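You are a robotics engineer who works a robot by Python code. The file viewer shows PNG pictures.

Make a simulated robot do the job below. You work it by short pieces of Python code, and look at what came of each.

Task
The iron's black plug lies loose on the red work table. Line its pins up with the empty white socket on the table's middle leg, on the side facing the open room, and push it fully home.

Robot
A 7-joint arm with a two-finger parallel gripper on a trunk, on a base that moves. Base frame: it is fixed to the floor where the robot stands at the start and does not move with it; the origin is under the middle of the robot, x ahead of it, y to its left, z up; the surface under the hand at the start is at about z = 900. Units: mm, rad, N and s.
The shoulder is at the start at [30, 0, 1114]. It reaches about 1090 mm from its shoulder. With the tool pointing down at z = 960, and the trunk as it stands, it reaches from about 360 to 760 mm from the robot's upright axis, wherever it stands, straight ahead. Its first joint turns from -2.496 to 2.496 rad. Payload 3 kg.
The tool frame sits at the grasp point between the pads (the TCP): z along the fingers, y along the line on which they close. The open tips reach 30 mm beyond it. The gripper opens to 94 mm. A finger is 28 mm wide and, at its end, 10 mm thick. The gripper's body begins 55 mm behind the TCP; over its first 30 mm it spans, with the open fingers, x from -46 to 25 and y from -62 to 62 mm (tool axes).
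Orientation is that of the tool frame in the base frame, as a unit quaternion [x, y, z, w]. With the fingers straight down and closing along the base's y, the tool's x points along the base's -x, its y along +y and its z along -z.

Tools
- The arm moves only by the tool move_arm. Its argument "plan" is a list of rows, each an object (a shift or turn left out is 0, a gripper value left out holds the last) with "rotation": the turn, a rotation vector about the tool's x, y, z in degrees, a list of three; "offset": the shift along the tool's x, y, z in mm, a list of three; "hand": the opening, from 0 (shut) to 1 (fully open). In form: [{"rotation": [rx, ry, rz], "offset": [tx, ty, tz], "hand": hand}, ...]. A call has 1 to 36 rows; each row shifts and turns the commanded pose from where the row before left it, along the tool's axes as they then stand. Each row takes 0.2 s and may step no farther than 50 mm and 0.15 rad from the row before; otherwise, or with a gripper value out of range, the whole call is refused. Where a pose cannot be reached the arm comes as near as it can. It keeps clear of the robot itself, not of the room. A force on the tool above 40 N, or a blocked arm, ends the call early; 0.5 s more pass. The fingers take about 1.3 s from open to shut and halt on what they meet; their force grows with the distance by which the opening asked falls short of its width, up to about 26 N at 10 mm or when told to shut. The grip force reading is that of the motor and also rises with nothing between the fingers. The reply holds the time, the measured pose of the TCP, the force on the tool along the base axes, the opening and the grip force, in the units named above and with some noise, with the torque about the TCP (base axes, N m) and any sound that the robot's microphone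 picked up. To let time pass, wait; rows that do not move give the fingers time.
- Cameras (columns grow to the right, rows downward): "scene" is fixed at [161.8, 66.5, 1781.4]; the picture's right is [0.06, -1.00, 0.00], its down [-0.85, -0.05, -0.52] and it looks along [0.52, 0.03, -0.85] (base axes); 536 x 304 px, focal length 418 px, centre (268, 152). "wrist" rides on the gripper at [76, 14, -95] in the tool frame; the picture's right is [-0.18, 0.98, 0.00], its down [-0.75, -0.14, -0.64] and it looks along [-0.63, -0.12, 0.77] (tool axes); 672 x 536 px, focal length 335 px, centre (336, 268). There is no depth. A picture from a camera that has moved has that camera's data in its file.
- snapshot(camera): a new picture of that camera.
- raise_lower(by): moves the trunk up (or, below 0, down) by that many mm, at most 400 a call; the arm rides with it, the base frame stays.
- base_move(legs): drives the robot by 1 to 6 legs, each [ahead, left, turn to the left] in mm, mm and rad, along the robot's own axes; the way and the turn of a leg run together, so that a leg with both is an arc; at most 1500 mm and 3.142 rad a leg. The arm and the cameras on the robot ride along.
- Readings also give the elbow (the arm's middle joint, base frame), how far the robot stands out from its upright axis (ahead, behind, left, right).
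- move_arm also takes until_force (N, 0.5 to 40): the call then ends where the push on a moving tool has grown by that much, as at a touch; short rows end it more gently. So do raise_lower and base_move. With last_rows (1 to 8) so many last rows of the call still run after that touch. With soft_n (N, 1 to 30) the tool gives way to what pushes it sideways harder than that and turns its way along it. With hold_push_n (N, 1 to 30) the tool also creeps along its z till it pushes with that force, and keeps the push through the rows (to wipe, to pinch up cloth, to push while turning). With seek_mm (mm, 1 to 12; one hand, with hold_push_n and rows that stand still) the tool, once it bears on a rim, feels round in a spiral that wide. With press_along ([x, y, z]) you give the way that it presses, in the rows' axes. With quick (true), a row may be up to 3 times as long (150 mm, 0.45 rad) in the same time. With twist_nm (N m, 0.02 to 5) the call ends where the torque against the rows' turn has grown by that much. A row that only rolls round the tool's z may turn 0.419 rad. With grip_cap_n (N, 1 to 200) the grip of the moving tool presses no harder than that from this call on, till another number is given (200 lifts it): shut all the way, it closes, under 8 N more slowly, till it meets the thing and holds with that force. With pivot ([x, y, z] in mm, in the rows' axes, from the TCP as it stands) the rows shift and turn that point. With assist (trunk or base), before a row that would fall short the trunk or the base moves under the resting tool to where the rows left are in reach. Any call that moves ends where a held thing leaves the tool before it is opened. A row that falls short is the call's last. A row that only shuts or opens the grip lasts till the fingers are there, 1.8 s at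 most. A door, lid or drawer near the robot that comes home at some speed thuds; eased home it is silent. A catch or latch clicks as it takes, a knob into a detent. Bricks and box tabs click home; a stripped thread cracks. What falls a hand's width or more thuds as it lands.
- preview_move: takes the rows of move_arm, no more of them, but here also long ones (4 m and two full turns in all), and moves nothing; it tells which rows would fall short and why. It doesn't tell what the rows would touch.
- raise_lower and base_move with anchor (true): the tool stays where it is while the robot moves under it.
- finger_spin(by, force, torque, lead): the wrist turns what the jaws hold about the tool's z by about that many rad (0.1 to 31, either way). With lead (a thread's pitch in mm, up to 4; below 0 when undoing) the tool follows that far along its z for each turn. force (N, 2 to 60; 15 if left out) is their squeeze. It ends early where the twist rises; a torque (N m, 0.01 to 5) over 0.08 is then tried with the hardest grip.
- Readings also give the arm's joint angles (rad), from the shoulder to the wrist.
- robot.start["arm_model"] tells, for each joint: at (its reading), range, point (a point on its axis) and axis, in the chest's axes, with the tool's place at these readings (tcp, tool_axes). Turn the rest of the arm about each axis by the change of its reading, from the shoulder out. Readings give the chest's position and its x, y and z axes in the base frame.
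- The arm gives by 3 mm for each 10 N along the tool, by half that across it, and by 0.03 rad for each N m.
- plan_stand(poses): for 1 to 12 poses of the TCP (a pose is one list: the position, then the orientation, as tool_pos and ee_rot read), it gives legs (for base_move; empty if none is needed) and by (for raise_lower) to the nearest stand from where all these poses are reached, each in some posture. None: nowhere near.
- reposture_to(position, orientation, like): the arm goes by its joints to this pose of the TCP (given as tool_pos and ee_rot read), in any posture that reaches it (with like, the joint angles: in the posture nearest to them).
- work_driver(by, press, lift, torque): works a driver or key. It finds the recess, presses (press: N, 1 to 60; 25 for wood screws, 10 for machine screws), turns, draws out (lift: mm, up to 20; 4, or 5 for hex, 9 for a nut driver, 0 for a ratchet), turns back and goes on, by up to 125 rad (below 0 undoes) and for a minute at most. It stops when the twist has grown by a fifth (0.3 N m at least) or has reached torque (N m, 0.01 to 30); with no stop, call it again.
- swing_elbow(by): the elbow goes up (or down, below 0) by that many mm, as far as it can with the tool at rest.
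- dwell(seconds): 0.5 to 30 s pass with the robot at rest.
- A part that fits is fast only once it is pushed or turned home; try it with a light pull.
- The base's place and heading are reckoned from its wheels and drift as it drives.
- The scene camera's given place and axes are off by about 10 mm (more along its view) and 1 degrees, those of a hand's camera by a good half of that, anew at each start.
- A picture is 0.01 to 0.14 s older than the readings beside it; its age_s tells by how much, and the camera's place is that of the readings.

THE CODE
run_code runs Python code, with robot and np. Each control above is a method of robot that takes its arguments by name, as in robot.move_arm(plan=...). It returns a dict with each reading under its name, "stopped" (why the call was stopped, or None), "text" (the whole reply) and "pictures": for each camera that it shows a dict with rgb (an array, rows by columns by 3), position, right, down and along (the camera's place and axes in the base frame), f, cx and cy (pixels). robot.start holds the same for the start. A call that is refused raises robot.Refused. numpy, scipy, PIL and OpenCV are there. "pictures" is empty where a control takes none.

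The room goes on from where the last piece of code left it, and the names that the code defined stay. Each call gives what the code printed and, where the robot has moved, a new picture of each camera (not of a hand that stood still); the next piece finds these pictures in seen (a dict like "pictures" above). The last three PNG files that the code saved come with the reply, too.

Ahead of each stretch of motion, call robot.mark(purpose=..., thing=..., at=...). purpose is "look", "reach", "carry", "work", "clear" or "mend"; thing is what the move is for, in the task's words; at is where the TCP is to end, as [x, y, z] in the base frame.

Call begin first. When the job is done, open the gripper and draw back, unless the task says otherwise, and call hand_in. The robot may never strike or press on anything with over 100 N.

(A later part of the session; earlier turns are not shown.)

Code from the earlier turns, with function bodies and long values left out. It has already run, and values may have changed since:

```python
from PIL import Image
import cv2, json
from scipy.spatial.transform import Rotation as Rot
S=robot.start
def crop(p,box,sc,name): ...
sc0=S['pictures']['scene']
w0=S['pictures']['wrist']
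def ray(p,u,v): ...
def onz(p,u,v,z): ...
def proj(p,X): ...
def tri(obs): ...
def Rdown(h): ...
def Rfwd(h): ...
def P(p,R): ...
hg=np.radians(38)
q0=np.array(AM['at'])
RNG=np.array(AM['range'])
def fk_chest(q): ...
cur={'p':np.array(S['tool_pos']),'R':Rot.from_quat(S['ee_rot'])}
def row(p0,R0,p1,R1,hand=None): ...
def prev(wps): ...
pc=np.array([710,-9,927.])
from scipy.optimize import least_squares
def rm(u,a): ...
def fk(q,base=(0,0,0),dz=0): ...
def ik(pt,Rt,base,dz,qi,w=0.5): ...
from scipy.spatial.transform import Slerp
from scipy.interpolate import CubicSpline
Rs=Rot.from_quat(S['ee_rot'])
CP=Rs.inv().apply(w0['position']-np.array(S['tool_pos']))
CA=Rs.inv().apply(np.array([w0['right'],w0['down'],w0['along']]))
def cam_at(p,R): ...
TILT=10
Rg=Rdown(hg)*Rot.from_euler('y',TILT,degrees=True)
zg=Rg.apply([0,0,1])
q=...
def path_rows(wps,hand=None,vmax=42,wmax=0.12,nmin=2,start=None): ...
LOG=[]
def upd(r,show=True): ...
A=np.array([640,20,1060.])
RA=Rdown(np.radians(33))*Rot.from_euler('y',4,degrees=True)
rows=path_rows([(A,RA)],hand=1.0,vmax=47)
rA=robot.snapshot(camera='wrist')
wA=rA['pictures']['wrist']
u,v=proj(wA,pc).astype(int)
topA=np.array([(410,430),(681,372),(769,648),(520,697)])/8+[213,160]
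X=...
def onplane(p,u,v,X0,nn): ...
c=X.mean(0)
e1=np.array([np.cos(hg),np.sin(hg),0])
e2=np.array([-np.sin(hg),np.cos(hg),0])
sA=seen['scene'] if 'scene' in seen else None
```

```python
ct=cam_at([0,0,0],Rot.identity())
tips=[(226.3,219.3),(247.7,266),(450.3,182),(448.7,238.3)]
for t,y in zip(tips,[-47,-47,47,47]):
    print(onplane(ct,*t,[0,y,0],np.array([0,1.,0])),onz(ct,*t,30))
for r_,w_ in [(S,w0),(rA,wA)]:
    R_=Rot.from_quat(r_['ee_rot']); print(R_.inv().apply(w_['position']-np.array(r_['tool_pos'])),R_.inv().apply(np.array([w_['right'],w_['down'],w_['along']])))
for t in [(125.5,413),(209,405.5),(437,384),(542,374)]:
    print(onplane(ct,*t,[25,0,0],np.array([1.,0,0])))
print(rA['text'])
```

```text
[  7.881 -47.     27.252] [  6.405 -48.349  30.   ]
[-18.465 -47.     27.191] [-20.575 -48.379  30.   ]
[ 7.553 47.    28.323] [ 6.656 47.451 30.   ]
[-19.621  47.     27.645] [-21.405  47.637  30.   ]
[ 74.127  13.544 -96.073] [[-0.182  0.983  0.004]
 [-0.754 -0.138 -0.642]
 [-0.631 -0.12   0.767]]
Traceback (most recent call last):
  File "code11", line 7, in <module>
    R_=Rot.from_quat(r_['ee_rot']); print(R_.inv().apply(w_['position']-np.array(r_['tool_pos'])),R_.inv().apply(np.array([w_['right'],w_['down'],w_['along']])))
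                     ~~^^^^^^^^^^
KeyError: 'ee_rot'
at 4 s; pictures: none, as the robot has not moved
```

```python
for r_,w_ in [(S,w0),(LOG[0],wA),(LOG[0],seen['wrist'])]:
    R_=Rot.from_quat(r_['ee_rot']); print(R_.inv().apply(w_['position']-np.array(r_['tool_pos'])),R_.inv().apply(np.array([w_['right'],w_['down'],w_['along']])))
print(rA['text'],LOG[0]['pictures'].keys())
for i in range(3):
    w_=robot.snapshot(camera='wrist')['pictures']['wrist']; print(w_['position'],w_['along'])
for t in [(125.5,413),(209,405.5),(437,384),(542,374)]:
    print(onplane(ct,*t,[25,0,0],np.array([1.,0,0])))
print(fk(np.array(LOG[0]['joint angles']))[0])
```

```text
[ 74.127  13.544 -96.073] [[-0.182  0.983  0.004]
 [-0.754 -0.138 -0.642]
 [-0.631 -0.12   0.767]]
[ 76.423  13.636 -94.433] [[-0.183  0.983 -0.   ]
 [-0.755 -0.141 -0.641]
 [-0.63  -0.117  0.768]]
[ 76.423  13.636 -94.433] [[-0.183  0.983 -0.   ]
 [-0.755 -0.141 -0.641]
 [-0.63  -0.117  0.768]]
taken dict_keys([])
[ 573.6   -8.3 1160.8] [ 0.55   0.215 -0.807]
[ 573.6   -8.3 1160.8] [ 0.55   0.215 -0.807]
[ 573.6   -8.3 1160.8] [ 0.55   0.215 -0.807]
[ 25.    -32.917 -67.698]
[ 25.    -17.406 -67.765]
[ 25.     20.236 -67.758]
[ 25.     35.628 -67.74 ]
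[ 636.923   18.158 1066.224]
at 4 s; pictures: none, as the robot has not moved
```

```python
CP=np.array([76,14.1,-95.]); al=np.array([-0.630,-0.117,0.768]); al/=np.linalg.norm(al); rt=np.array([al[1],-al[0],0]); rt/=np.linalg.norm(rt); CA=np.array([rt,np.cross(al,rt),al]); print(CA)
def tool_from_cam(w):
    M=np.array([w['right'],w['down'],w['along']]).T@CA
    R=Rot.from_matrix(M); return np.array(w['position'])-R.apply(CP),R
hg=np.radians(35.9); e1=np.array([np.cos(hg),np.sin(hg),0]); e2=np.array([-np.sin(hg),np.cos(hg),0])
Rg=Rdown(hg)*Rot.from_euler('y',10,degrees=True); zg=Rg.apply([0,0,1])
con=np.array([703,2.6,932])-3.5*e1
B=con-zg*(22.5+42)
rows=path_rows([(B,Rg)],hand=(1.0,0.66),vmax=30)
print(len(rows),robot.preview_move(plan=rows)['text'])
robot.mark(purpose='reach',thing="iron's black plug",at=[float(a) for a in con-zg*22.5])
r=upd(robot.move_arm(plan=rows))
wB=robot.snapshot(camera='wrist')['pictures']['wrist']; print(B,tool_from_cam(wB)[0])
u,v=proj(wB,con).astype(int); print(u,v)
crop(wB,(u-80,v-80,u+80,v+80),6,'a.png')
```

```text
[[-0.183  0.983  0.   ]
 [-0.755 -0.14  -0.641]
 [-0.63  -0.117  0.768]]
6 every row is in reach
t: 6.0
tool_pos: [709.4, 5.9, 996.7]
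ee_rot: [-0.305, 0.948, -0.025, -0.087]
wrist_force: [-0.9, 0.3, -0.6]
moment: [-0.02, -0.01, 0.0]
width: 61.4
grip_force: 0.2
joint angles: [0.101, 0.499, -0.103, 0.042, -0.07, 0.543, -0.52]
elbow: [529.6, 11.5, 1307.3]
joints allow a turn about the tool's z of: [3.665, -2.443]
trunk travel left (down, up): [-206.0, 184.0]
robot x, y, heading: [0.6, -0.1, -0.002]
stands out: [796.0, 264.0, 248.0, 235.0]
chest position: [4.9, -0.9, 1198.3]
chest axes: [[1.0, 0.0, -0.0036], [0.0, 1.0, -0.0006], [0.0036, 0.0006, 1.0]]
[709.238   7.115 995.52 ] [710.506   5.461 996.143]
339 184
at 6 s; pictures: scene, wrist, a.png
```

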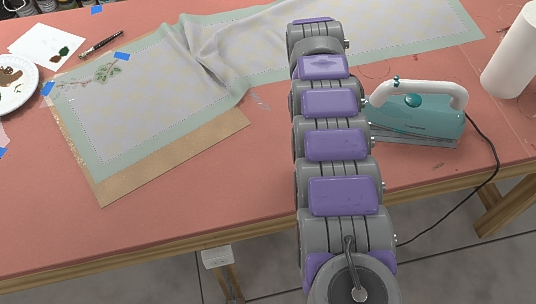

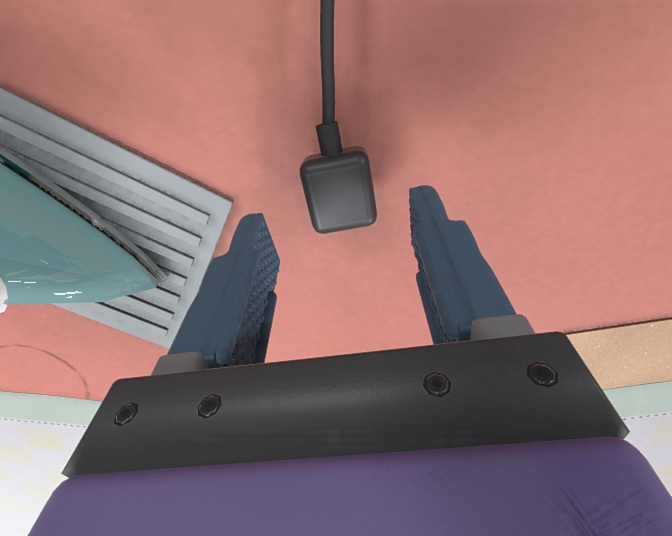

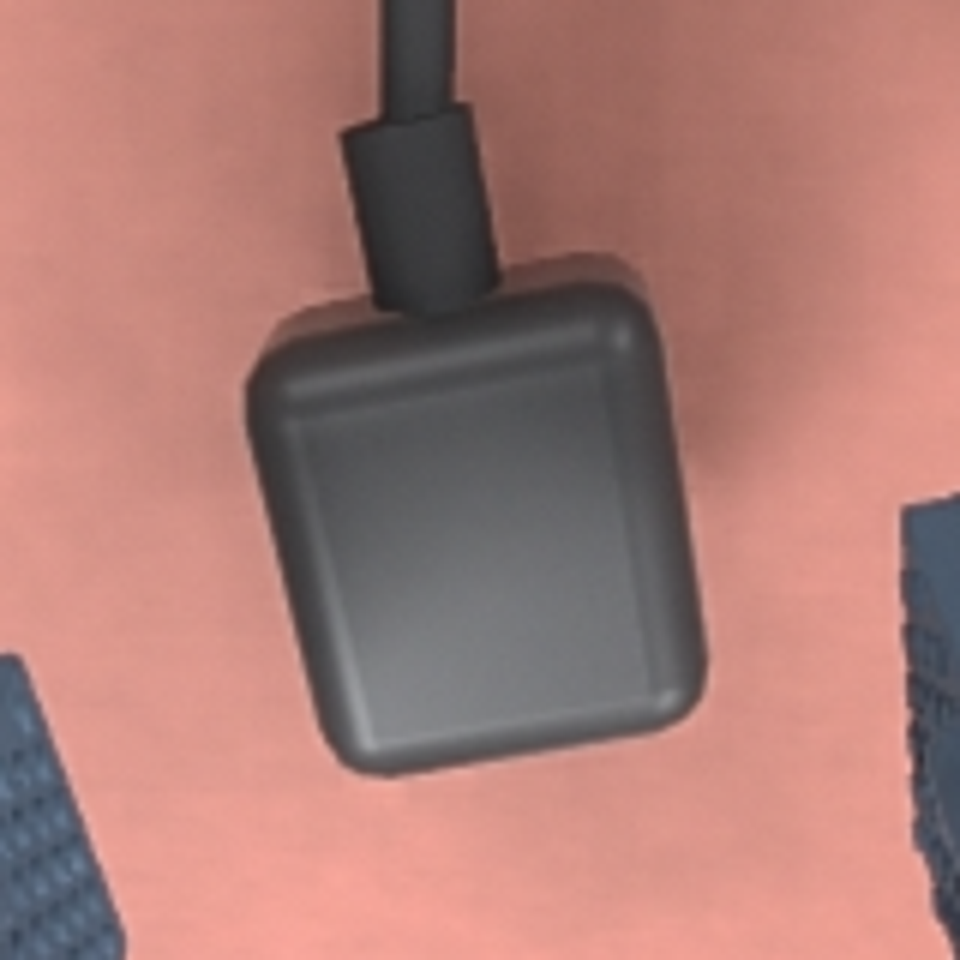

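```python
from scipy import ndimage as ndi
def radial_edge(img,c,angs,r0,r1,sign=1):
    out=[]
    for a in angs:
        rr=np.arange(r0,r1,0.1); xs=c[0]+rr*np.cos(a); ys=c[1]+rr*np.sin(a)
        v=ndi.map_coordinates(img,[ys-0.5,xs-0.5],order=3)
        g=sign*ndi.gaussian_filter1d(v,6,order=1); k=np.argmax(g); out.append((xs[k],ys[k]))
    return np.array(out)
def red(p): a=p['rgb'].astype(float); return a[...,0]-0.5*a[...,1]
angs=np.radians([a for a in range(-70,225,5)])
sB=radial_edge(red(wB),(338.5,190),angs,28,56)
sAa=radial_edge(red(wA),(288.5,219.5),np.radians(range(-85,222,5)),20,38)
s0=radial_edge(red(w0),(72.5,350),np.radians(list(range(-155,-66,8))+list(range(-36,45,8))),8,20)
def show(p,box,sc,name,ptsl=(),lines=()):
    im=Image.fromarray(np.asarray(p['rgb']).astype(np.uint8)).crop(box); im=np.array(im.resize((im.width*sc,im.height*sc),Image.BICUBIC))
    cols=[(0,255,0),(255,255,0),(0,128,255),(255,0,255)]
    for k,pts in enumerate(ptsl):
        for u,v in np.atleast_2d(pts): cv2.circle(im,(int((u-box[0])*sc),int((v-box[1])*sc)),2,cols[k%4],-1)
    Image.fromarray(im).save(name)
def sil_res(p,pts,c,R,h,rad):
    d=np.array(p['along'])+np.outer((pts[:,0]-p['cx'])/p['f'],p['right'])+np.outer((pts[:,1]-p['cy'])/p['f'],p['down'])
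    d/=np.linalg.norm(d,axis=1)[:,None]
    o=R.inv().apply(p['position']-c); d=R.inv().apply(d)
    t0=-(d@o); lo=t0-45; hi=t0+45
    def sd(t):
        q=np.abs(o+d*t[:,None])-(np.array(h)-rad); return np.linalg.norm(np.maximum(q,0),axis=1)+np.minimum(q.max(1),0)-rad
    for _ in range(45):
        a=lo+(hi-lo)/3;b=hi-(hi-lo)/3; m=sd(a)<sd(b); hi=np.where(m,b,hi); lo=np.where(m,lo,a)
    return sd((lo+hi)/2)
def camc(w,k):  # calibrated camera: k = mount shift (mm), mount turn (deg), tool axes
    p,R=tool_from_cam(w); a=R.apply(Rot.from_rotvec(k[3:],degrees=True).apply(CA))
    return dict(rgb=w.get('rgb'),position=p+R.apply(CP+k[:3]),right=a[0],down=a[1],along=a[2],f=335.1,cx=336,cy=268)
ct=cam_at([0,0,0],Rot.identity())
tips2=[(262.3,213.2),(280,262),(409.3,188.7)]
def finger_res(k,wd):
    c=camc(ct,k); r=[]
    for t,X in zip(tips+tips2,[(wd,-47,30),(-wd,-47,30),(wd,47,30),(-wd,47,30),(wd,-30.75,30),(-wd,-30.75,30),(wd,30.75,30)]):
        r+=list((proj(c,X)-t)/1.0)
    return np.array(r)
def Rplug(h,t): return Rot.from_euler('ZY',[h,t],degrees=True)
def F(x):
    k=x[:6]; c=x[6:9]; R=Rplug(x[9],x[10]); h=x[11:14]; rad=x[14]
    r=[k[:3]/3.5,k[3:]/0.4,finger_res(k,x[15])]
    for w,s,sg in [(wB,sB,0.6),(wA,sAa,0.9),(w0,s0,2.5)]: r.append(sil_res(camc(w,k),s,c,R,h,rad)/sg)
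    top=c+R.apply([[-(h[0]-rad),-(h[1]-rad),h[2]],[-(h[0]-rad),h[1]-rad,h[2]],[h[0]-rad,h[1]-rad,h[2]],[h[0]-rad,-(h[1]-rad),h[2]]])
    r.append((proj(camc(wA,k),top)-topA).ravel()/0.7)
    return np.concatenate(r)
s=least_squares(F,np.r_[np.zeros(6),703,2.6,931,36,0,19,17,12,4,14],loss='soft_l1'); x=s.x
print(x,np.sqrt(np.mean(s.fun**2))); print(np.sqrt(np.diag(np.linalg.inv(s.jac.T@s.jac))));print(finger_res(x[:6],x[15]))
K=x[:6].copy(); PL=x.copy()
show(wB,(259,104,419,264),6,'a.png',[sB]); show(wA,(213,160,333,280),6,'b.png',[sAa]); show(w0,(35,315,115,385),10,'c.png',[s0])
```

```text
[  2.718  -1.548   1.     -0.255   0.326  -0.038 703.088   0.397 922.784
  36.586   0.261  20.036  17.966  10.832   5.078  13.357] 0.621753521544921
[0.648 0.517 0.605 0.196 0.249 0.125 0.546 0.373 1.955 0.502 1.507 0.301
 0.222 0.578 0.35  0.257]
[-0.361  0.185 -0.093  0.982  0.214 -0.236 -0.093 -1.439  0.048  0.169
  0.422  0.064 -0.147  0.011]
at 6 s; pictures: a.png, b.png, c.png
```

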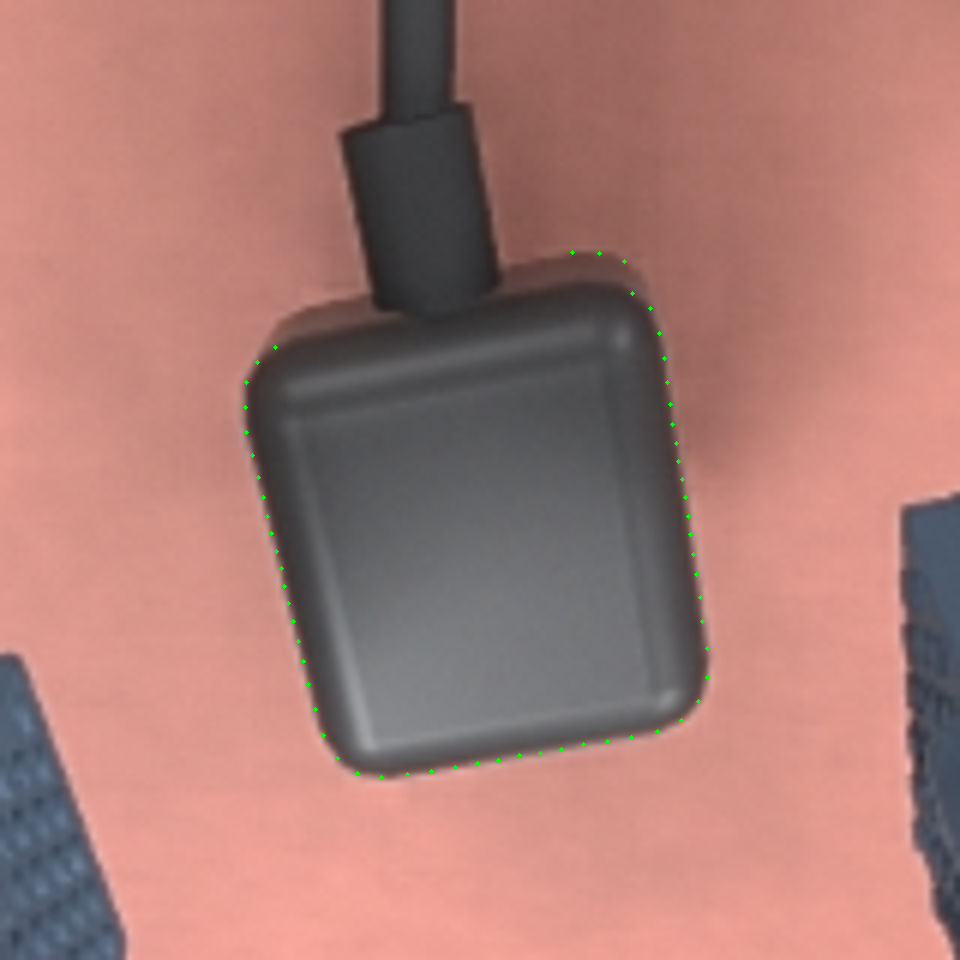

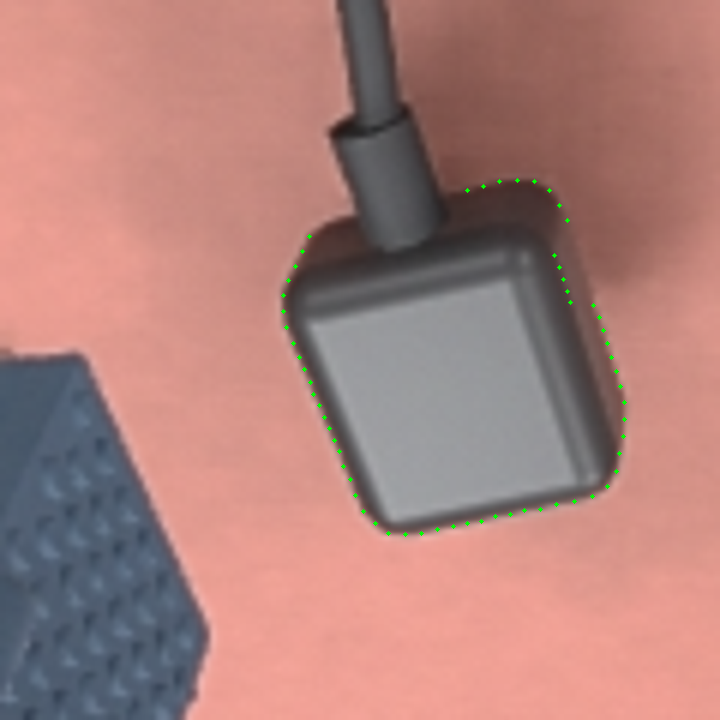

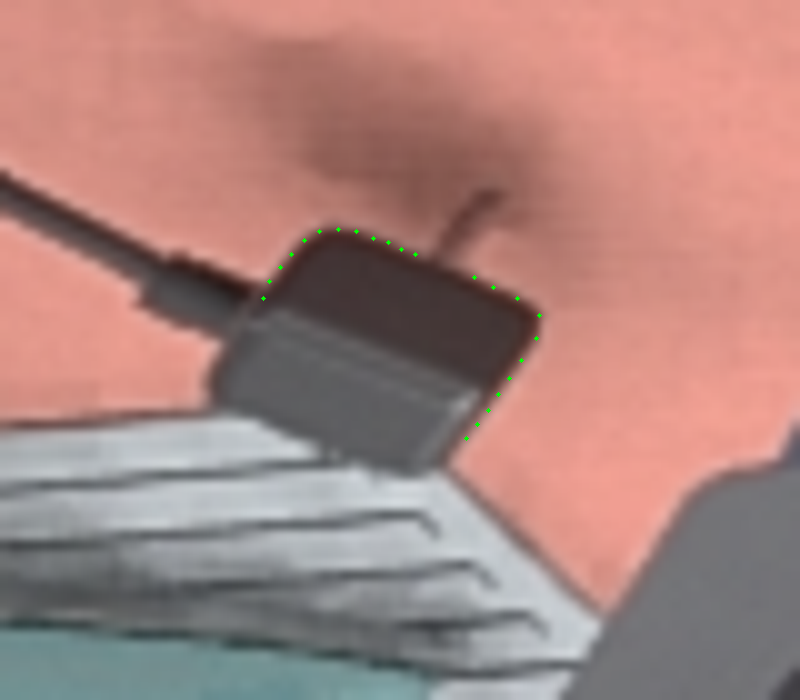

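```python
hg=np.radians(36.3); e1=np.array([np.cos(hg),np.sin(hg),0]); e2=np.array([-np.sin(hg),np.cos(hg),0])
Rg=Rdown(hg)*Rot.from_euler('y',10,degrees=True); zg=Rg.apply([0,0,1])
con=np.array([702.6,0.4,925.0])
Gp=con-zg*22.5
pm,Rm=tool_from_cam(wB)
st=((pm+cur['p'])/2,Rot.concatenate([Rm,cur['R']]).mean())
rows=path_rows([(Gp,Rg)],hand=0.66,vmax=14,start=st)
print(len(rows))
r=upd(robot.move_arm(plan=rows))
wC=robot.snapshot(camera='wrist')['pictures']['wrist']; pm,Rm=tool_from_cam(wC); print(Gp,pm,(Rg.inv()*Rm).as_rotvec(degrees=True))
u,v=proj(wC,con).astype(int); print(u,v)
crop(wC,(240,130,440,330),5,'a.png')
```

```text
6
t: 7.5
tool_pos: [705.5, 3.2, 948.0]
ee_rot: [-0.313, 0.946, -0.027, -0.08]
wrist_force: [-0.6, 0.5, 1.0]
moment: [-0.03, 0.0, 0.0]
width: 61.4
grip_force: 0.0
joint angles: [0.106, 0.513, -0.105, 0.063, -0.084, 0.497, -0.524]
elbow: [526.4, 11.0, 1279.0]
joints allow a turn about the tool's z of: [3.665, -2.443]
trunk travel left (down, up): [-206.0, 184.0]
robot x, y, heading: [0.6, -0.1, -0.002]
stands out: [789.0, 264.0, 248.0, 235.0]
chest position: [4.7, -0.9, 1198.3]
chest axes: [[1.0, 0.0, -0.0035], [0.0, 1.0, -0.0005], [0.0035, 0.0005, 1.0]]
[705.749   2.713 947.158] [706.923   2.946 944.892] [ 0.233 -0.291 -0.206]
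336 229
at 7 s; pictures: scene, wrist, a.png
```

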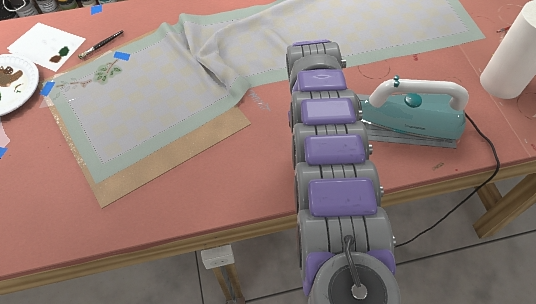

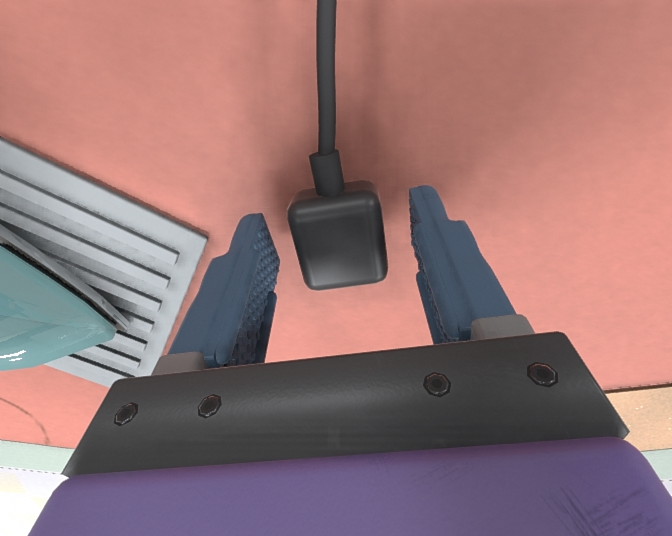

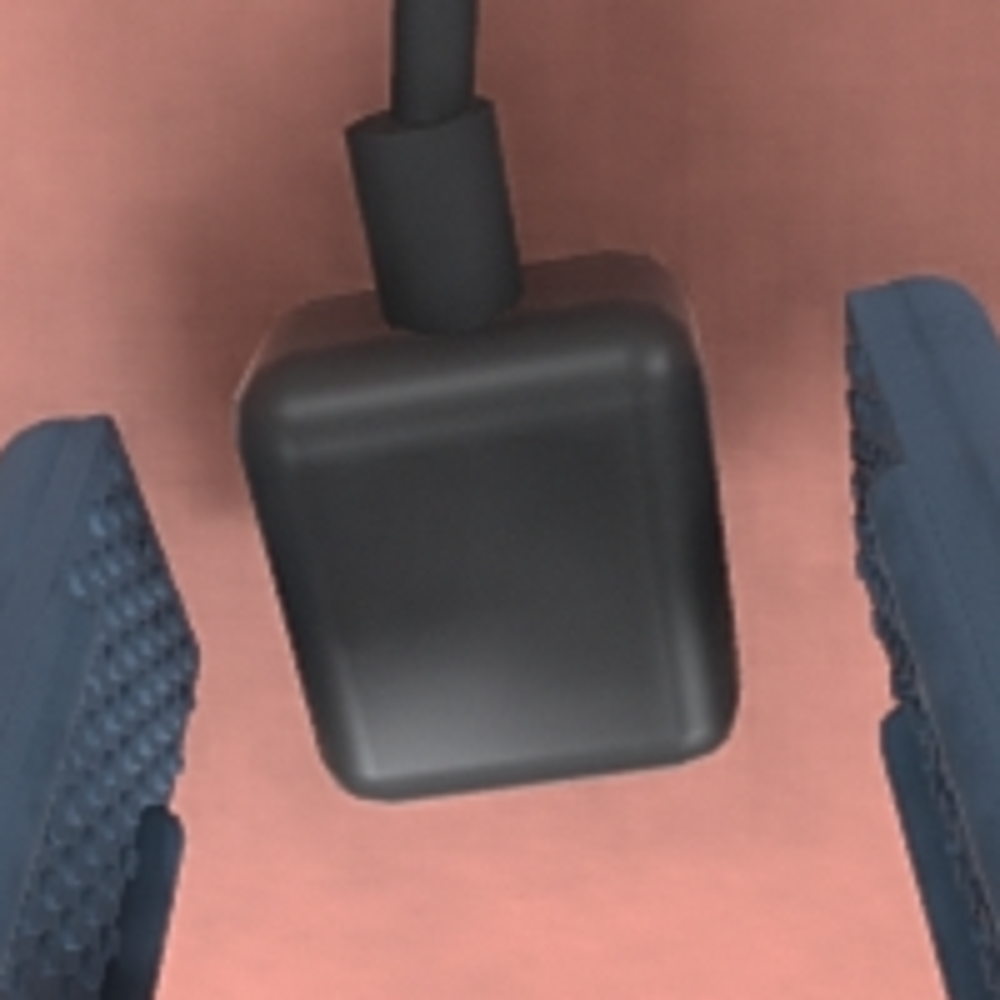

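```python
sC=radial_edge(red(wC),(338.5,236),np.radians(list(range(-30,205,5))),36,70)
sC=np.r_[sC,np.array([(540,260),(600,251),(655,260),(680,295),(350,295),(305,304),(275,330),(255,365)])/5+[240,130]]
sB2=np.r_[sB[:3],sB[5:-1],np.array([(350,298),(310,309),(282,325)])/6+[259,104]]
def best_pose(w,r):
    pm,Rm=tool_from_cam(w); return (pm+np.array(r['tool_pos']))/2,Rot.concatenate([Rm,Rot.from_quat(r['ee_rot'])]).mean()
def camk(p,R,k,rgb=None):
    a=R.apply(Rot.from_rotvec(k[3:],degrees=True).apply(CA))
    return dict(rgb=rgb,position=np.array(p)+R.apply(CP+k[:3]),right=a[0],down=a[1],along=a[2],f=335.1,cx=336,cy=268)
views=[(best_pose(w0,S),s0,1.0),(best_pose(wA,LOG[0]),sAa,0.4),(best_pose(wB,LOG[1]),sB2,0.25),(best_pose(wC,LOG[2]),sC,0.2)]
def F(x):
    k=x[:6]; c=x[6:9]; R=Rplug(x[9],x[10]); h=x[11:14]; rad=x[14]
    r=[k[:3]/3.5,k[3:]/0.4,finger_res(k,x[15])]
    for i,((p_,R_),s_,sg) in enumerate(views):
        d=x[16+6*i:22+6*i]; cm=camk(p_+d[:3],R_*Rot.from_rotvec(d[3:],degrees=True),k)
        r+=[d[:3]/0.8,d[3:]/0.2,sil_res(cm,s_,c,R,h,rad)/sg]
        if i==1:
            top=c+R.apply([[-(h[0]-rad),-(h[1]-rad),h[2]],[-(h[0]-rad),h[1]-rad,h[2]],[h[0]-rad,h[1]-rad,h[2]],[h[0]-rad,-(h[1]-rad),h[2]]])
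            r.append((proj(cm,top)-topA).ravel()/0.7)
    return np.concatenate(r)
s=least_squares(F,np.r_[PL,np.zeros(24)],loss='soft_l1',max_nfev=40); x=s.x
print(x[:16],x[16:].reshape(4,6),np.sqrt(np.mean(s.fun**2))); print(np.sqrt(np.diag(np.linalg.inv(s.jac.T@s.jac)))[:16])
p_,R_=views[3][0]; p_=p_+x[34:37]; R_=R_*Rot.from_rotvec(x[37:40],degrees=True)
Rp=Rplug(x[9],x[10])
print('plug centre in tool',R_.inv().apply(x[6:9]-p_),(R_.inv()*Rp).as_matrix())
for t in [(13.5,0,30),(0,0,30),(-13.5,0,30)]: print('tip in plug',Rp.inv().apply(p_+R_.apply(t)-x[6:9]))
cm=camk(views[0][0][0]+x[16:19],views[0][0][1]*Rot.from_rotvec(x[19:22],degrees=True),x[:6])
for uv in [(528,315),(595,230)]: print('pin',Rp.inv().apply(onplane(cm,35+uv[0]/12,315+uv[1]/12,x[6:9]+e2*9.5,e2)-x[6:9]))
show(wC,(240,130,440,330),5,'a.png',[sC])
```

```text
[  3.211  -0.485   1.336   0.169   0.121   0.014 700.838  -0.048 928.334
  36.568  -0.487  19.472  17.496  11.72    5.639  13.432] [[-0.078 -0.044  0.029  0.027  0.01   0.063]
 [ 0.282 -0.103 -0.102  0.013 -0.007  0.053]
 [-0.219  0.168 -0.194  0.001 -0.015  0.001]
 [ 0.023 -0.018  0.276 -0.043  0.011 -0.057]] 1.0531963438279768
[0.736 0.587 0.633 0.214 0.291 0.174 0.813 0.58  1.624 0.289 0.898 0.199
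 0.157 0.289 0.215 0.241]
plug centre in tool [ 2.993  0.754 19.166] [[-0.984 -0.001  0.177]
 [-0.001  1.    -0.001]
 [-0.177 -0.001 -0.984]]
tip in plug [-12.258  -0.778  -8.802]
tip in plug [  1.029  -0.767 -11.192]
tip in plug [ 14.315  -0.755 -13.582]
pin [ -0.422   9.502 -14.347]
pin [ -0.059   9.499 -30.426]
at 7 s; pictures: a.png
```

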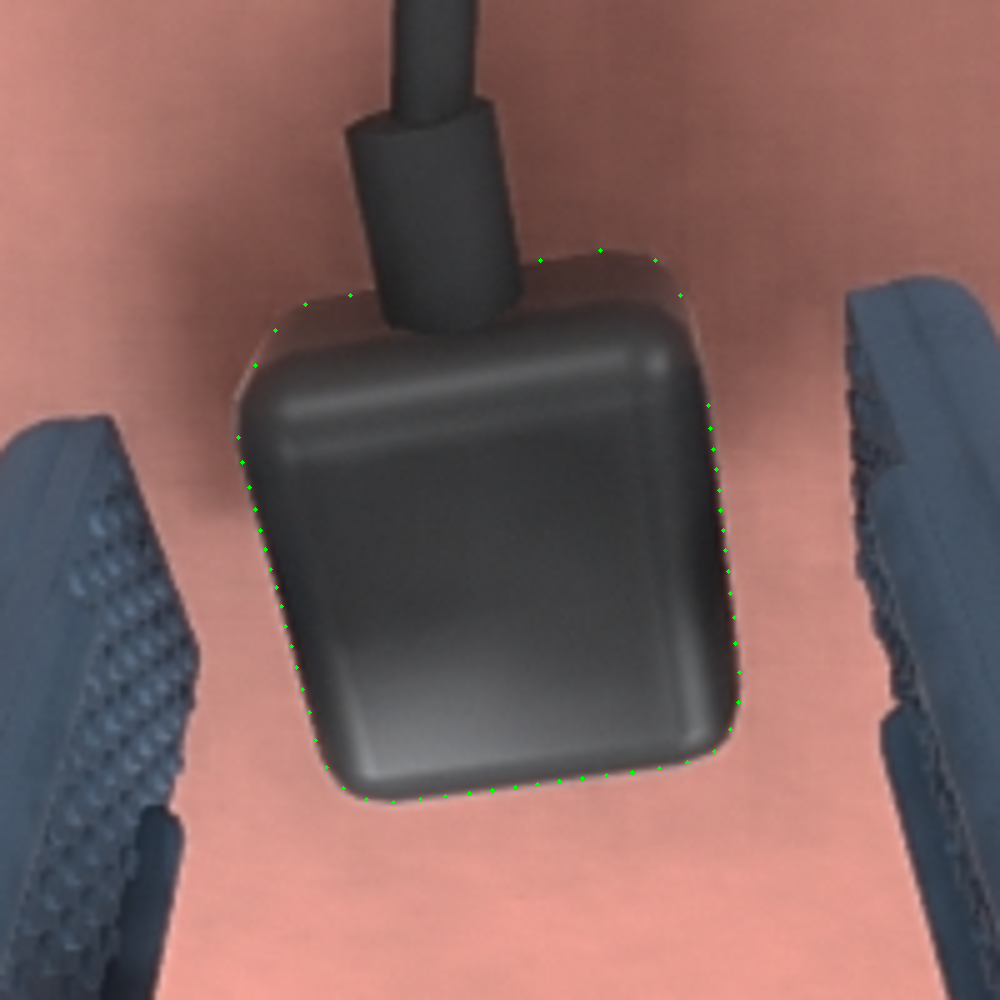

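```python
K=x[:6].copy(); PL2=x.copy()
d=Rg.inv().apply(-2.2*e1+0.7*e2+np.array([0,0,5.0]))
rows=[{'offset':[float(a) for a in d*0.6],'hand':0.58},{'offset':[float(a) for a in d*0.4],'hand':0.5},{'hand':0.44},{'hand':0.0}]
robot.mark(purpose='reach',thing="iron's black plug",at=[704,2,952])
r=upd(robot.move_arm(plan=rows))
wD=robot.snapshot(camera='wrist')['pictures']['wrist']; print(tool_from_cam(wD)[0])
crop(wD,(240,130,440,330),5,'a.png')
```

```text
t: 8.8
tool_pos: [703.7, 2.2, 951.1]
ee_rot: [-0.313, 0.946, -0.029, -0.083]
wrist_force: [-0.1, -0.6, -0.2]
mean force: [-0.15, 0.26, -0.01]
moment: [-0.04, -0.02, -0.05]
width: 35.3
grip_force: 26.2
joint angles: [0.108, 0.508, -0.105, 0.068, -0.082, 0.496, -0.524]
elbow: [525.6, 9.8, 1282.8]
joints allow a turn about the tool's z of: [3.665, -2.443]
trunk travel left (down, up): [-206.0, 184.0]
robot x, y, heading: [0.6, -0.1, -0.002]
stands out: [788.0, 264.0, 248.0, 235.0]
chest position: [4.6, -0.9, 1198.3]
chest axes: [[1.0, 0.0, -0.0035], [0.0, 1.0, -0.0006], [0.0035, 0.0006, 1.0]]
[704.901   2.433 949.72 ]
at 9 s; pictures: scene, wrist, a.png
```

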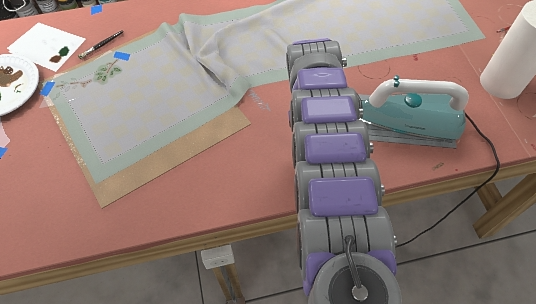

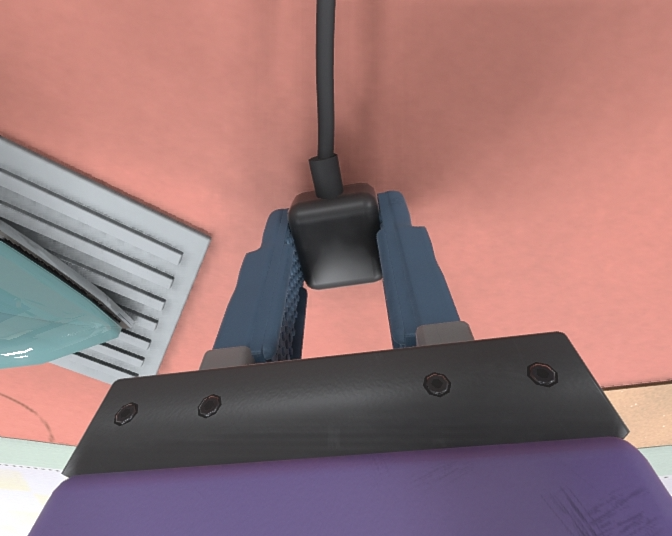

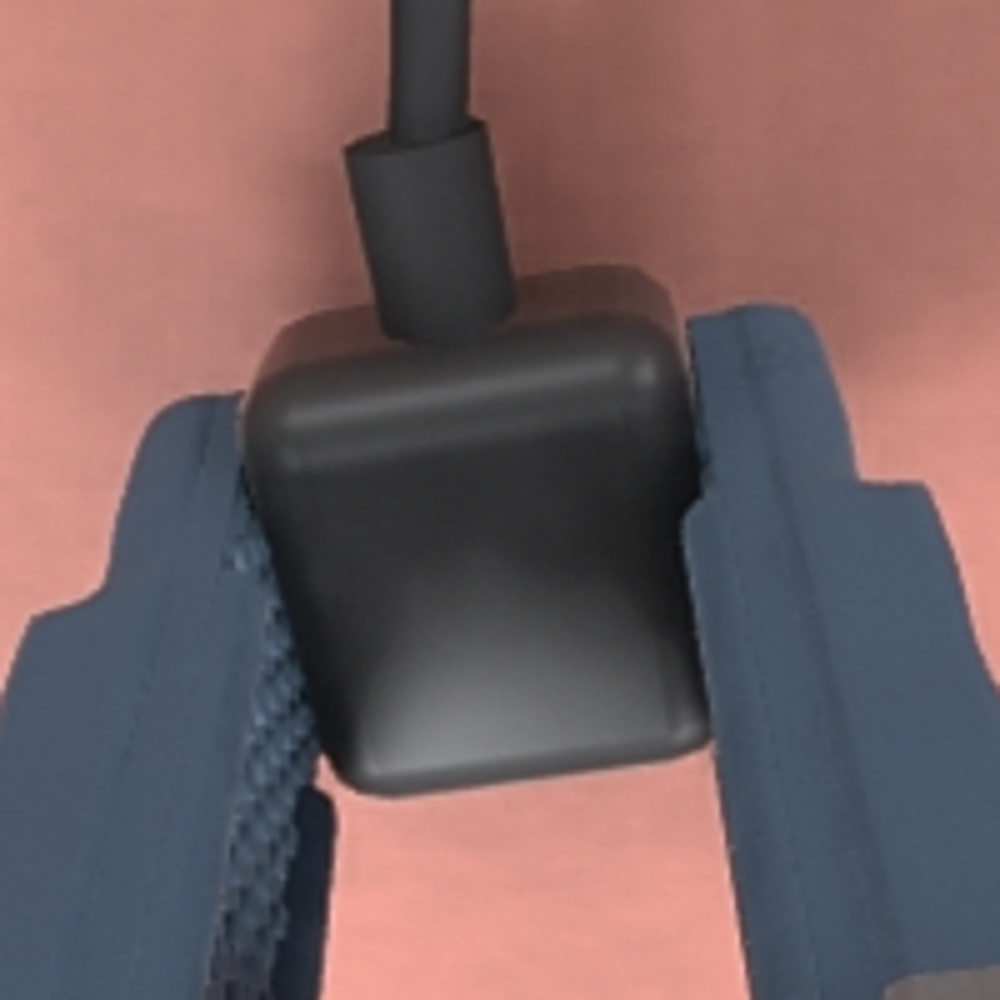

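```python
c0=camk(*views[0][0],K,w0['rgb']); cA=camk(*views[1][0],K,wA['rgb']); cB=camk(*views[2][0],K,wB['rgb'])
pts3=[onz(c0,320.5,205,901),onz(c0,350,241,903),onz(cA,413,314,901),np.array([700.8,0,940]),onz(cB,233.5,202,903),onz(c0,165+775/8,55+240/8,5)]
pts2=[(102,208),(96,183.5),(250.7,124),(285+403/14,120+312/14),(285+698/14,120+245/14),(234.5,301.5)]
def scam(p,k):
    Rk=Rot.from_rotvec(k[3:],degrees=True); d=dict(p); d['position']=p['position']+k[:3]
    for a in('right','down','along'): d[a]=Rk.apply(p[a])
    return d
s=least_squares(lambda k:np.r_[k[:3]/8,k[3:]/0.7,(proj(scam(sc0,k),np.array(pts3))-pts2).ravel()/0.8],np.zeros(6),loss='soft_l1'); KS=s.x; print(KS,s.fun[6:])
sc=scam(sc0,KS); Cn=[]
for nm,a,b in [('TL',(202.2,261.2),(214.4,141)),('TR',(232.8,254),(181,161.2)),('BR',(234.5,262.8),(195,145)),('BL',(206.8,269.2),(224.4,127.7))]:
    t=tri([(sc,*a),(c0,*b)]); Cn.append(t[0]); print(nm,t)
sock=np.mean(Cn,0); print(sock)
E=np.array([onz(c0,*uv,900) for uv in [(0,286),(250,140),(497,0)]]+[onz(cA,330,3,900),onz(cA,671,38,900)])
pf=np.polyfit(E[:,1],E[:,0],1); hs=-np.arctan(pf[0]); n=np.array([np.cos(hs),np.sin(hs),0]); print(np.degrees(hs),(E-sock)@n)
Ri=Rfwd(hs)*Rot.from_euler('y',10,degrees=True); zi=Ri.apply([0,0,1])
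for bx in [-160,-190,-220]:
    for back in [110,60,12]:
        p=sock-n*back-zi*24
        q,e=ik(p,Ri,(bx,0,0),-200,np.array([-0.33,0.6,0,0.4,0,-0.55,0]),w=0.05)
        pts=fk(q,(bx,0,0),-200)[2]
        print(bx,back,q,round(e,1),[(int((a-sock)@n),int(a[2])) for a in pts[9:]])
```

```text
[-6.824  0.698  3.267  0.484  0.067  0.133] [-1.103  0.329  0.102 -0.161  2.209  0.702  0.318 -0.047 -0.586 -0.501
 -0.051 -0.249]
TL (array([480.6, 278.9, 654.6]), [0.8, 0.8])
TR (array([506.3, 197.8, 651.9]), [0.4, 0.4])
BR (array([505. , 199.3, 570.4]), [0.3, 0.3])
BL (array([480.7, 276.9, 575.6]), [0.7, 0.7])
[493.15  238.225 613.125]
17.262630104987498 [-15.264 -14.429 -10.931  -8.539 -11.183]
-160 110 [-0.382  0.582 -0.124  0.503  0.36  -0.662  0.165] 0.0 [(-304, 874), (-342, 818), (-376, 768), (-371, 701), (-325, 651), (-266, 640)]
-160 60 [-0.362  0.577 -0.083  0.463  0.233 -0.61   0.073] 0.0 [(-281, 883), (-310, 821), (-336, 766), (-323, 699), (-275, 651), (-216, 640)]
-160 12 [-0.444  0.579  0.017  0.417  0.108 -0.553  0.034] 0.0 [(-264, 886), (-282, 820), (-298, 761), (-278, 696), (-227, 651), (-168, 640)]
-190 110 [-0.357  0.578 -0.076  0.483  0.22  -0.637  0.086] 0.0 [(-317, 879), (-350, 820), (-380, 767), (-372, 700), (-325, 651), (-266, 640)]
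-190 60 [-0.346  0.577 -0.052  0.438  0.15  -0.578  0.034] 0.0 [(-298, 885), (-321, 821), (-341, 763), (-325, 697), (-275, 651), (-216, 640)]
-190 12 [-0.409  0.585  0.014  0.387  0.077 -0.519  0.018] 0.0 [(-283, 886), (-294, 818), (-304, 758), (-280, 694), (-227, 651), (-168, 640)]
-220 110 [-0.318  0.576 -0.063  0.459  0.146 -0.605  0.041] 0.0 [(-334, 883), (-361, 821), (-386, 766), (-374, 699), (-325, 651), (-266, 640)]
-220 60 [-0.391  0.581  0.017  0.409  0.055 -0.544  0.019] 0.0 [(-317, 886), (-333, 820), (-347, 761), (-326, 696), (-275, 651), (-216, 640)]
-220 12 [-0.366  0.592  0.004  0.354  0.057 -0.483  0.005] 0.0 [(-303, 883), (-307, 815), (-310, 754), (-281, 692), (-227, 651), (-168, 640)]
at 9 s; pictures: none, as the robot has not moved
```

```python
robot.mark(purpose='carry',thing="iron's black plug",at=[float(a) for a in sock-n*115-zi*24])
p=cur['p']
rows=path_rows([(p+[-3,0,35],Rg),(p+[-45,12,70],Rdown(np.radians(32))*Rot.from_euler('y',0,degrees=True))],vmax=30)
print(len(rows),robot.preview_move(plan=rows)['text'])
r=upd(robot.move_arm(plan=rows))
if r['stopped'] is None and r['width']>30:
    r=upd(robot.base_move(legs=[[-190,0,0]]))
```

```text
6 every row is in reach
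t: 10.5
tool_pos: [657.2, 14.6, 1022.5]
ee_rot: [-0.274, 0.962, -0.002, 0.003]
wrist_force: [0.1, 0.2, -0.9]
moment: [0.0, -0.01, -0.03]
width: 34.9
grip_force: 25.9
joint angles: [0.082, 0.358, -0.086, 0.26, 0.094, 0.337, -0.536]
elbow: [475.4, 10.3, 1404.1]
joints allow a turn about the tool's z of: [3.491, -2.443]
trunk travel left (down, up): [-206.0, 184.0]
robot x, y, heading: [0.6, -0.1, -0.002]
stands out: [710.0, 264.0, 248.0, 235.0]
chest position: [4.0, 0.9, 1198.0]
chest axes: [[1.0, -0.0001, -0.003], [0.0001, 1.0, -0.0006], [0.003, 0.0006, 1.0]]
t: 12.3
tool_pos: [473.6, 12.4, 1023.2]
ee_rot: [-0.274, 0.962, -0.001, 0.0]
wrist_force: [0.4, -0.2, -0.8]
moment: [0.01, 0.0, 0.02]
width: 34.9
grip_force: 25.9
joint angles: [0.084, 0.36, -0.086, 0.257, 0.093, 0.342, -0.536]
elbow: [293.0, 7.9, 1405.4]
trunk travel left (down, up): [-206.0, 184.0]
robot x, y, heading: [-177.7, -1.3, -0.0]
stands out: [712.0, 283.0, 250.0, 238.0]
chest position: [-181.1, 0.5, 1197.4]
chest axes: [[1.0, -0.002, -0.0029], [0.002, 1.0, -0.0006], [0.0029, 0.0005, 1.0]]
at 12 s; pictures: scene, wrist
```

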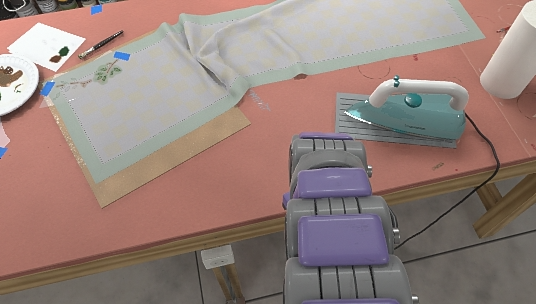

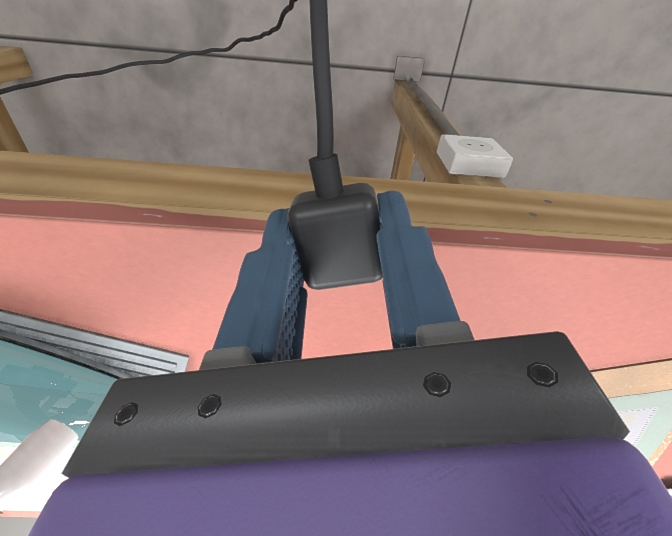

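```python
wE=robot.snapshot(camera='wrist')['pictures']['wrist']; rE=LOG[-1]
cE=camk(*best_pose(wE,rE),K,wE['rgb'])
show(cE,(425,115,525,195),11,'a.png',[proj(cE,np.array(Cn))])
E2=np.array([onz(cE,*uv,900) for uv in [(2,214),(200,227),(450,242),(670,256)]]); print(E2,(E2-sock)@n)
```

```text
[[ 610.326 -203.724  900.   ]
 [ 568.079  -64.955  900.   ]
 [ 510.38   119.976  900.   ]
 [ 457.236  292.918  900.   ]] [-19.251 -18.416 -18.636 -18.066]
at 14 s; pictures: a.png
```

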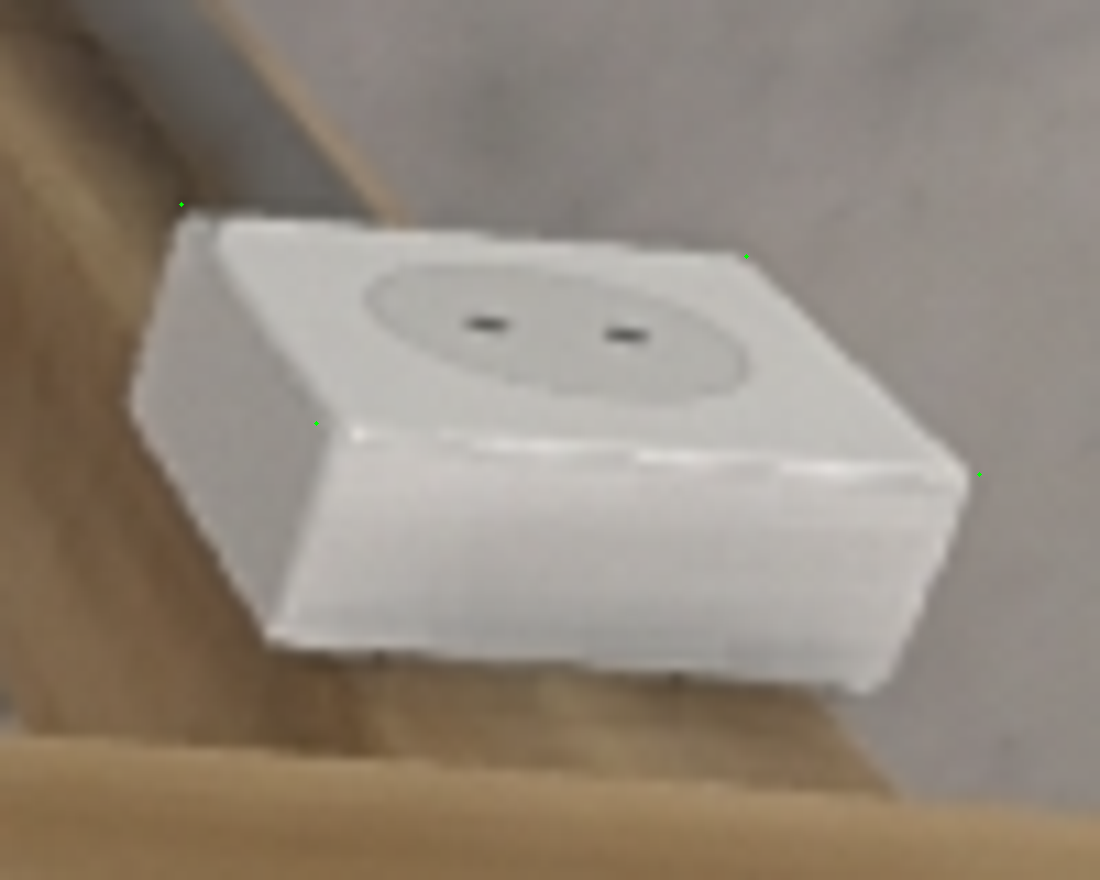

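```python
base=(-178,0,0)
qn=np.array(rE['joint angles']); print(fk(qn,base)[0],cur['p'])
Hh=sock-n*112-zi*24+[0,0,200]
qg,e=ik(Hh,Ri,base,0,np.array([-0.33,0.6,-0.05,0.4,0.1,-0.55,0]),w=0.05); print(qg,e)
wps=[]; q=qn
for t in np.linspace(0,1,9)[1:]:
    pj,Rj,_=fk(qn+(qg-qn)*t,base)
    pl=cur['p']+(Hh-cur['p'])*t
    Rj=Rot.from_matrix(Rj)
    p=pl.copy(); p[2]=0.5*(pl[2]+pj[2])
    if t==1: p,Rj=Hh,Ri
    q,e=ik(p,Rj,base,0,q,w=0.001); wps.append((p,Rj))
    tip=p+Rj.apply([-3,0,55])
    print(round(t,2),pj,p,q,'tip',((tip-sock)@n).round(),tip[2].round())
rows=path_rows(wps,vmax=35,wmax=0.11)
print(len(rows),robot.preview_move(plan=rows)['text'])
```

```text
[ 477.259   12.9   1025.424] [ 473.6   12.4 1023.2]
[-0.206  0.583 -0.254  0.485  0.441 -0.636  0.137] 0.0015947455416340116
0.12 [499.02   53.294 958.935] [459.853  35.597 978.198] [ 0.056  0.341 -0.106  0.349  0.217  0.183 -0.549] tip -80.0 924.0
0.25 [508.565  89.516 902.262] [446.106  58.794 936.993] [-0.058  0.344 -0.036  0.418  0.467  0.036 -0.779] tip -77.0 886.0
0.38 [506.84  119.518 856.642] [432.359  81.991 901.313] [-0.308  0.358  0.246  0.46   0.195 -0.106 -0.779] tip -75.0 855.0
0.5 [494.959 142.768 823.119] [418.612 105.187 871.683] [-0.394  0.388  0.328  0.491 -0.054 -0.23  -0.58 ] tip -74.0 831.0
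0.62 [474.01  160.172 802.474] [404.865 128.384 848.491] [-0.49   0.429  0.392  0.506 -0.21  -0.344 -0.463] tip -74.0 815.0
0.75 [444.872 173.679 795.015] [391.118 151.581 831.892] [-0.595  0.478  0.414  0.508 -0.299 -0.449 -0.324] tip -75.0 806.0
0.88 [408.056 185.64  800.354] [377.371 174.778 821.693] [-0.746  0.532  0.437  0.493 -0.339 -0.538 -0.168] tip -77.0 805.0
1.0 [363.623 197.975 817.293] [363.624 197.975 817.293] [-0.939  0.591  0.446  0.464 -0.276 -0.611  0.043] tip -81.0 811.0
16 every row is in reach
at 16 s; pictures: scene, wrist
```

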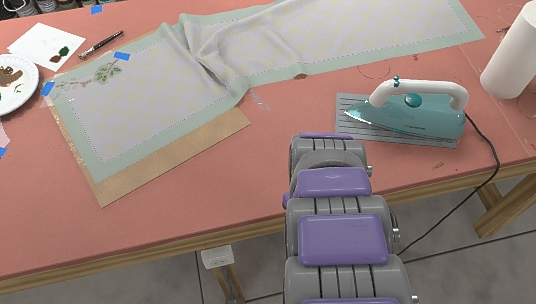

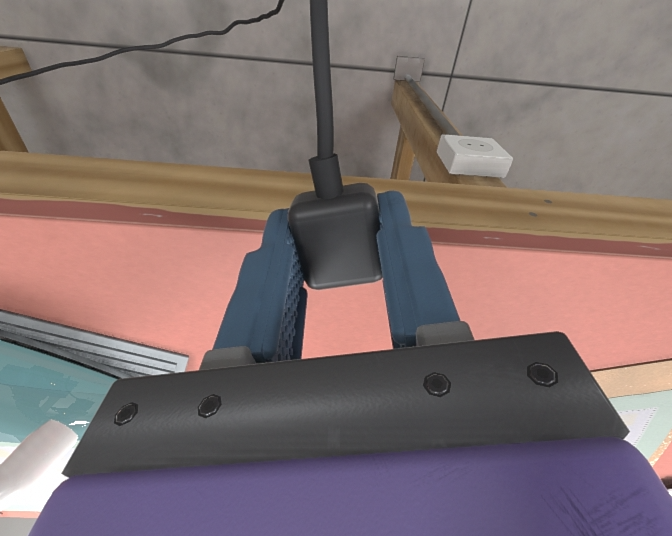

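```python
def ik2(pt,Rt,base,dz,qi,w=0.3):
    Rt=Rt.as_matrix()
    def f(q):
        p,R,_=fk(q,base,dz)
        return np.r_[p-pt,300*Rot.from_matrix(R@Rt.T).as_rotvec(),w*(q-qi)]
    s=least_squares(f,np.clip(qi,RNG[:,0]+1e-3,RNG[:,1]-1e-3),bounds=(RNG[:,0],RNG[:,1]),max_nfev=200)
    return s.x,np.linalg.norm(s.fun[:6])
qg,e=ik2(Hh,Ri,base,0,np.array([-0.4,0.58,-0.03,0.49,0.1,-0.64,0]),w=3); print(qg,e)
wps=[]; q=qn; ok=True
for t in np.linspace(0,1,9)[1:]:
    pj,Rj,_=fk(qn+(qg-qn)*t,base); Rj=Rot.from_matrix(Rj)
    p=cur['p']+(Hh-cur['p'])*t; p[2]=0.5*(p[2]+pj[2])
    if t==1: p,Rj=Hh,Ri
    q1,e=ik2(p,Rj,base,0,q,w=3); ok&=np.abs(q1-q).max()<0.35; q=q1; wps.append((p,Rj))
    print(round(t,2),q,((p+Rj.apply([-3,0,55])-sock)@n).round())
rows=path_rows(wps,vmax=35,wmax=0.11)
pv=robot.preview_move(plan=rows); print(len(rows),pv['text'],ok)
if ok and pv['text'].startswith('every'):
    r=upd(robot.move_arm(plan=rows))
```

```text
[-0.46   0.579  0.008  0.495  0.152 -0.654  0.086] 0.010958183532980012
0.12 [ 0.016  0.34  -0.068  0.353  0.151  0.177 -0.527] -79.0
0.25 [-0.099  0.342  0.011  0.421  0.161  0.026 -0.54 ] -77.0
0.38 [-0.213  0.359  0.114  0.47   0.063 -0.116 -0.493] -75.0
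0.5 [-0.284  0.391  0.163  0.503 -0.03  -0.248 -0.399] -73.0
0.62 [-0.35   0.432  0.183  0.521 -0.085 -0.371 -0.302] -73.0
0.75 [-0.429  0.48   0.191  0.524 -0.112 -0.48  -0.203] -74.0
0.88 [-0.524  0.53   0.196  0.513 -0.11  -0.573 -0.095] -77.0
1.0 [-0.623  0.58   0.187  0.491 -0.062 -0.649  0.029] -81.0
16 every row is in reach True
t: 20.1
tool_pos: [365.7, 197.4, 817.3]
ee_rot: [-0.114, 0.757, 0.097, 0.636]
wrist_force: [-0.1, 0.4, -1.0]
moment: [-0.04, 0.02, -0.03]
width: 34.9
grip_force: 25.6
joint angles: [-0.745, 0.583, 0.311, 0.48, -0.195, -0.634, 0.012]
elbow: [183.2, 142.4, 1084.7]
joints allow a turn about the tool's z of: [2.967, -3.316]
trunk travel left (down, up): [-206.0, 184.0]
robot x, y, heading: [-177.4, -1.4, -0.0]
stands out: [587.0, 284.0, 250.0, 238.0]
chest position: [-181.6, 2.5, 1198.0]
chest axes: [[1.0, -0.0021, -0.0024], [0.0021, 1.0, -0.0021], [0.0024, 0.0021, 1.0]]
at 20 s; pictures: scene, wrist
```

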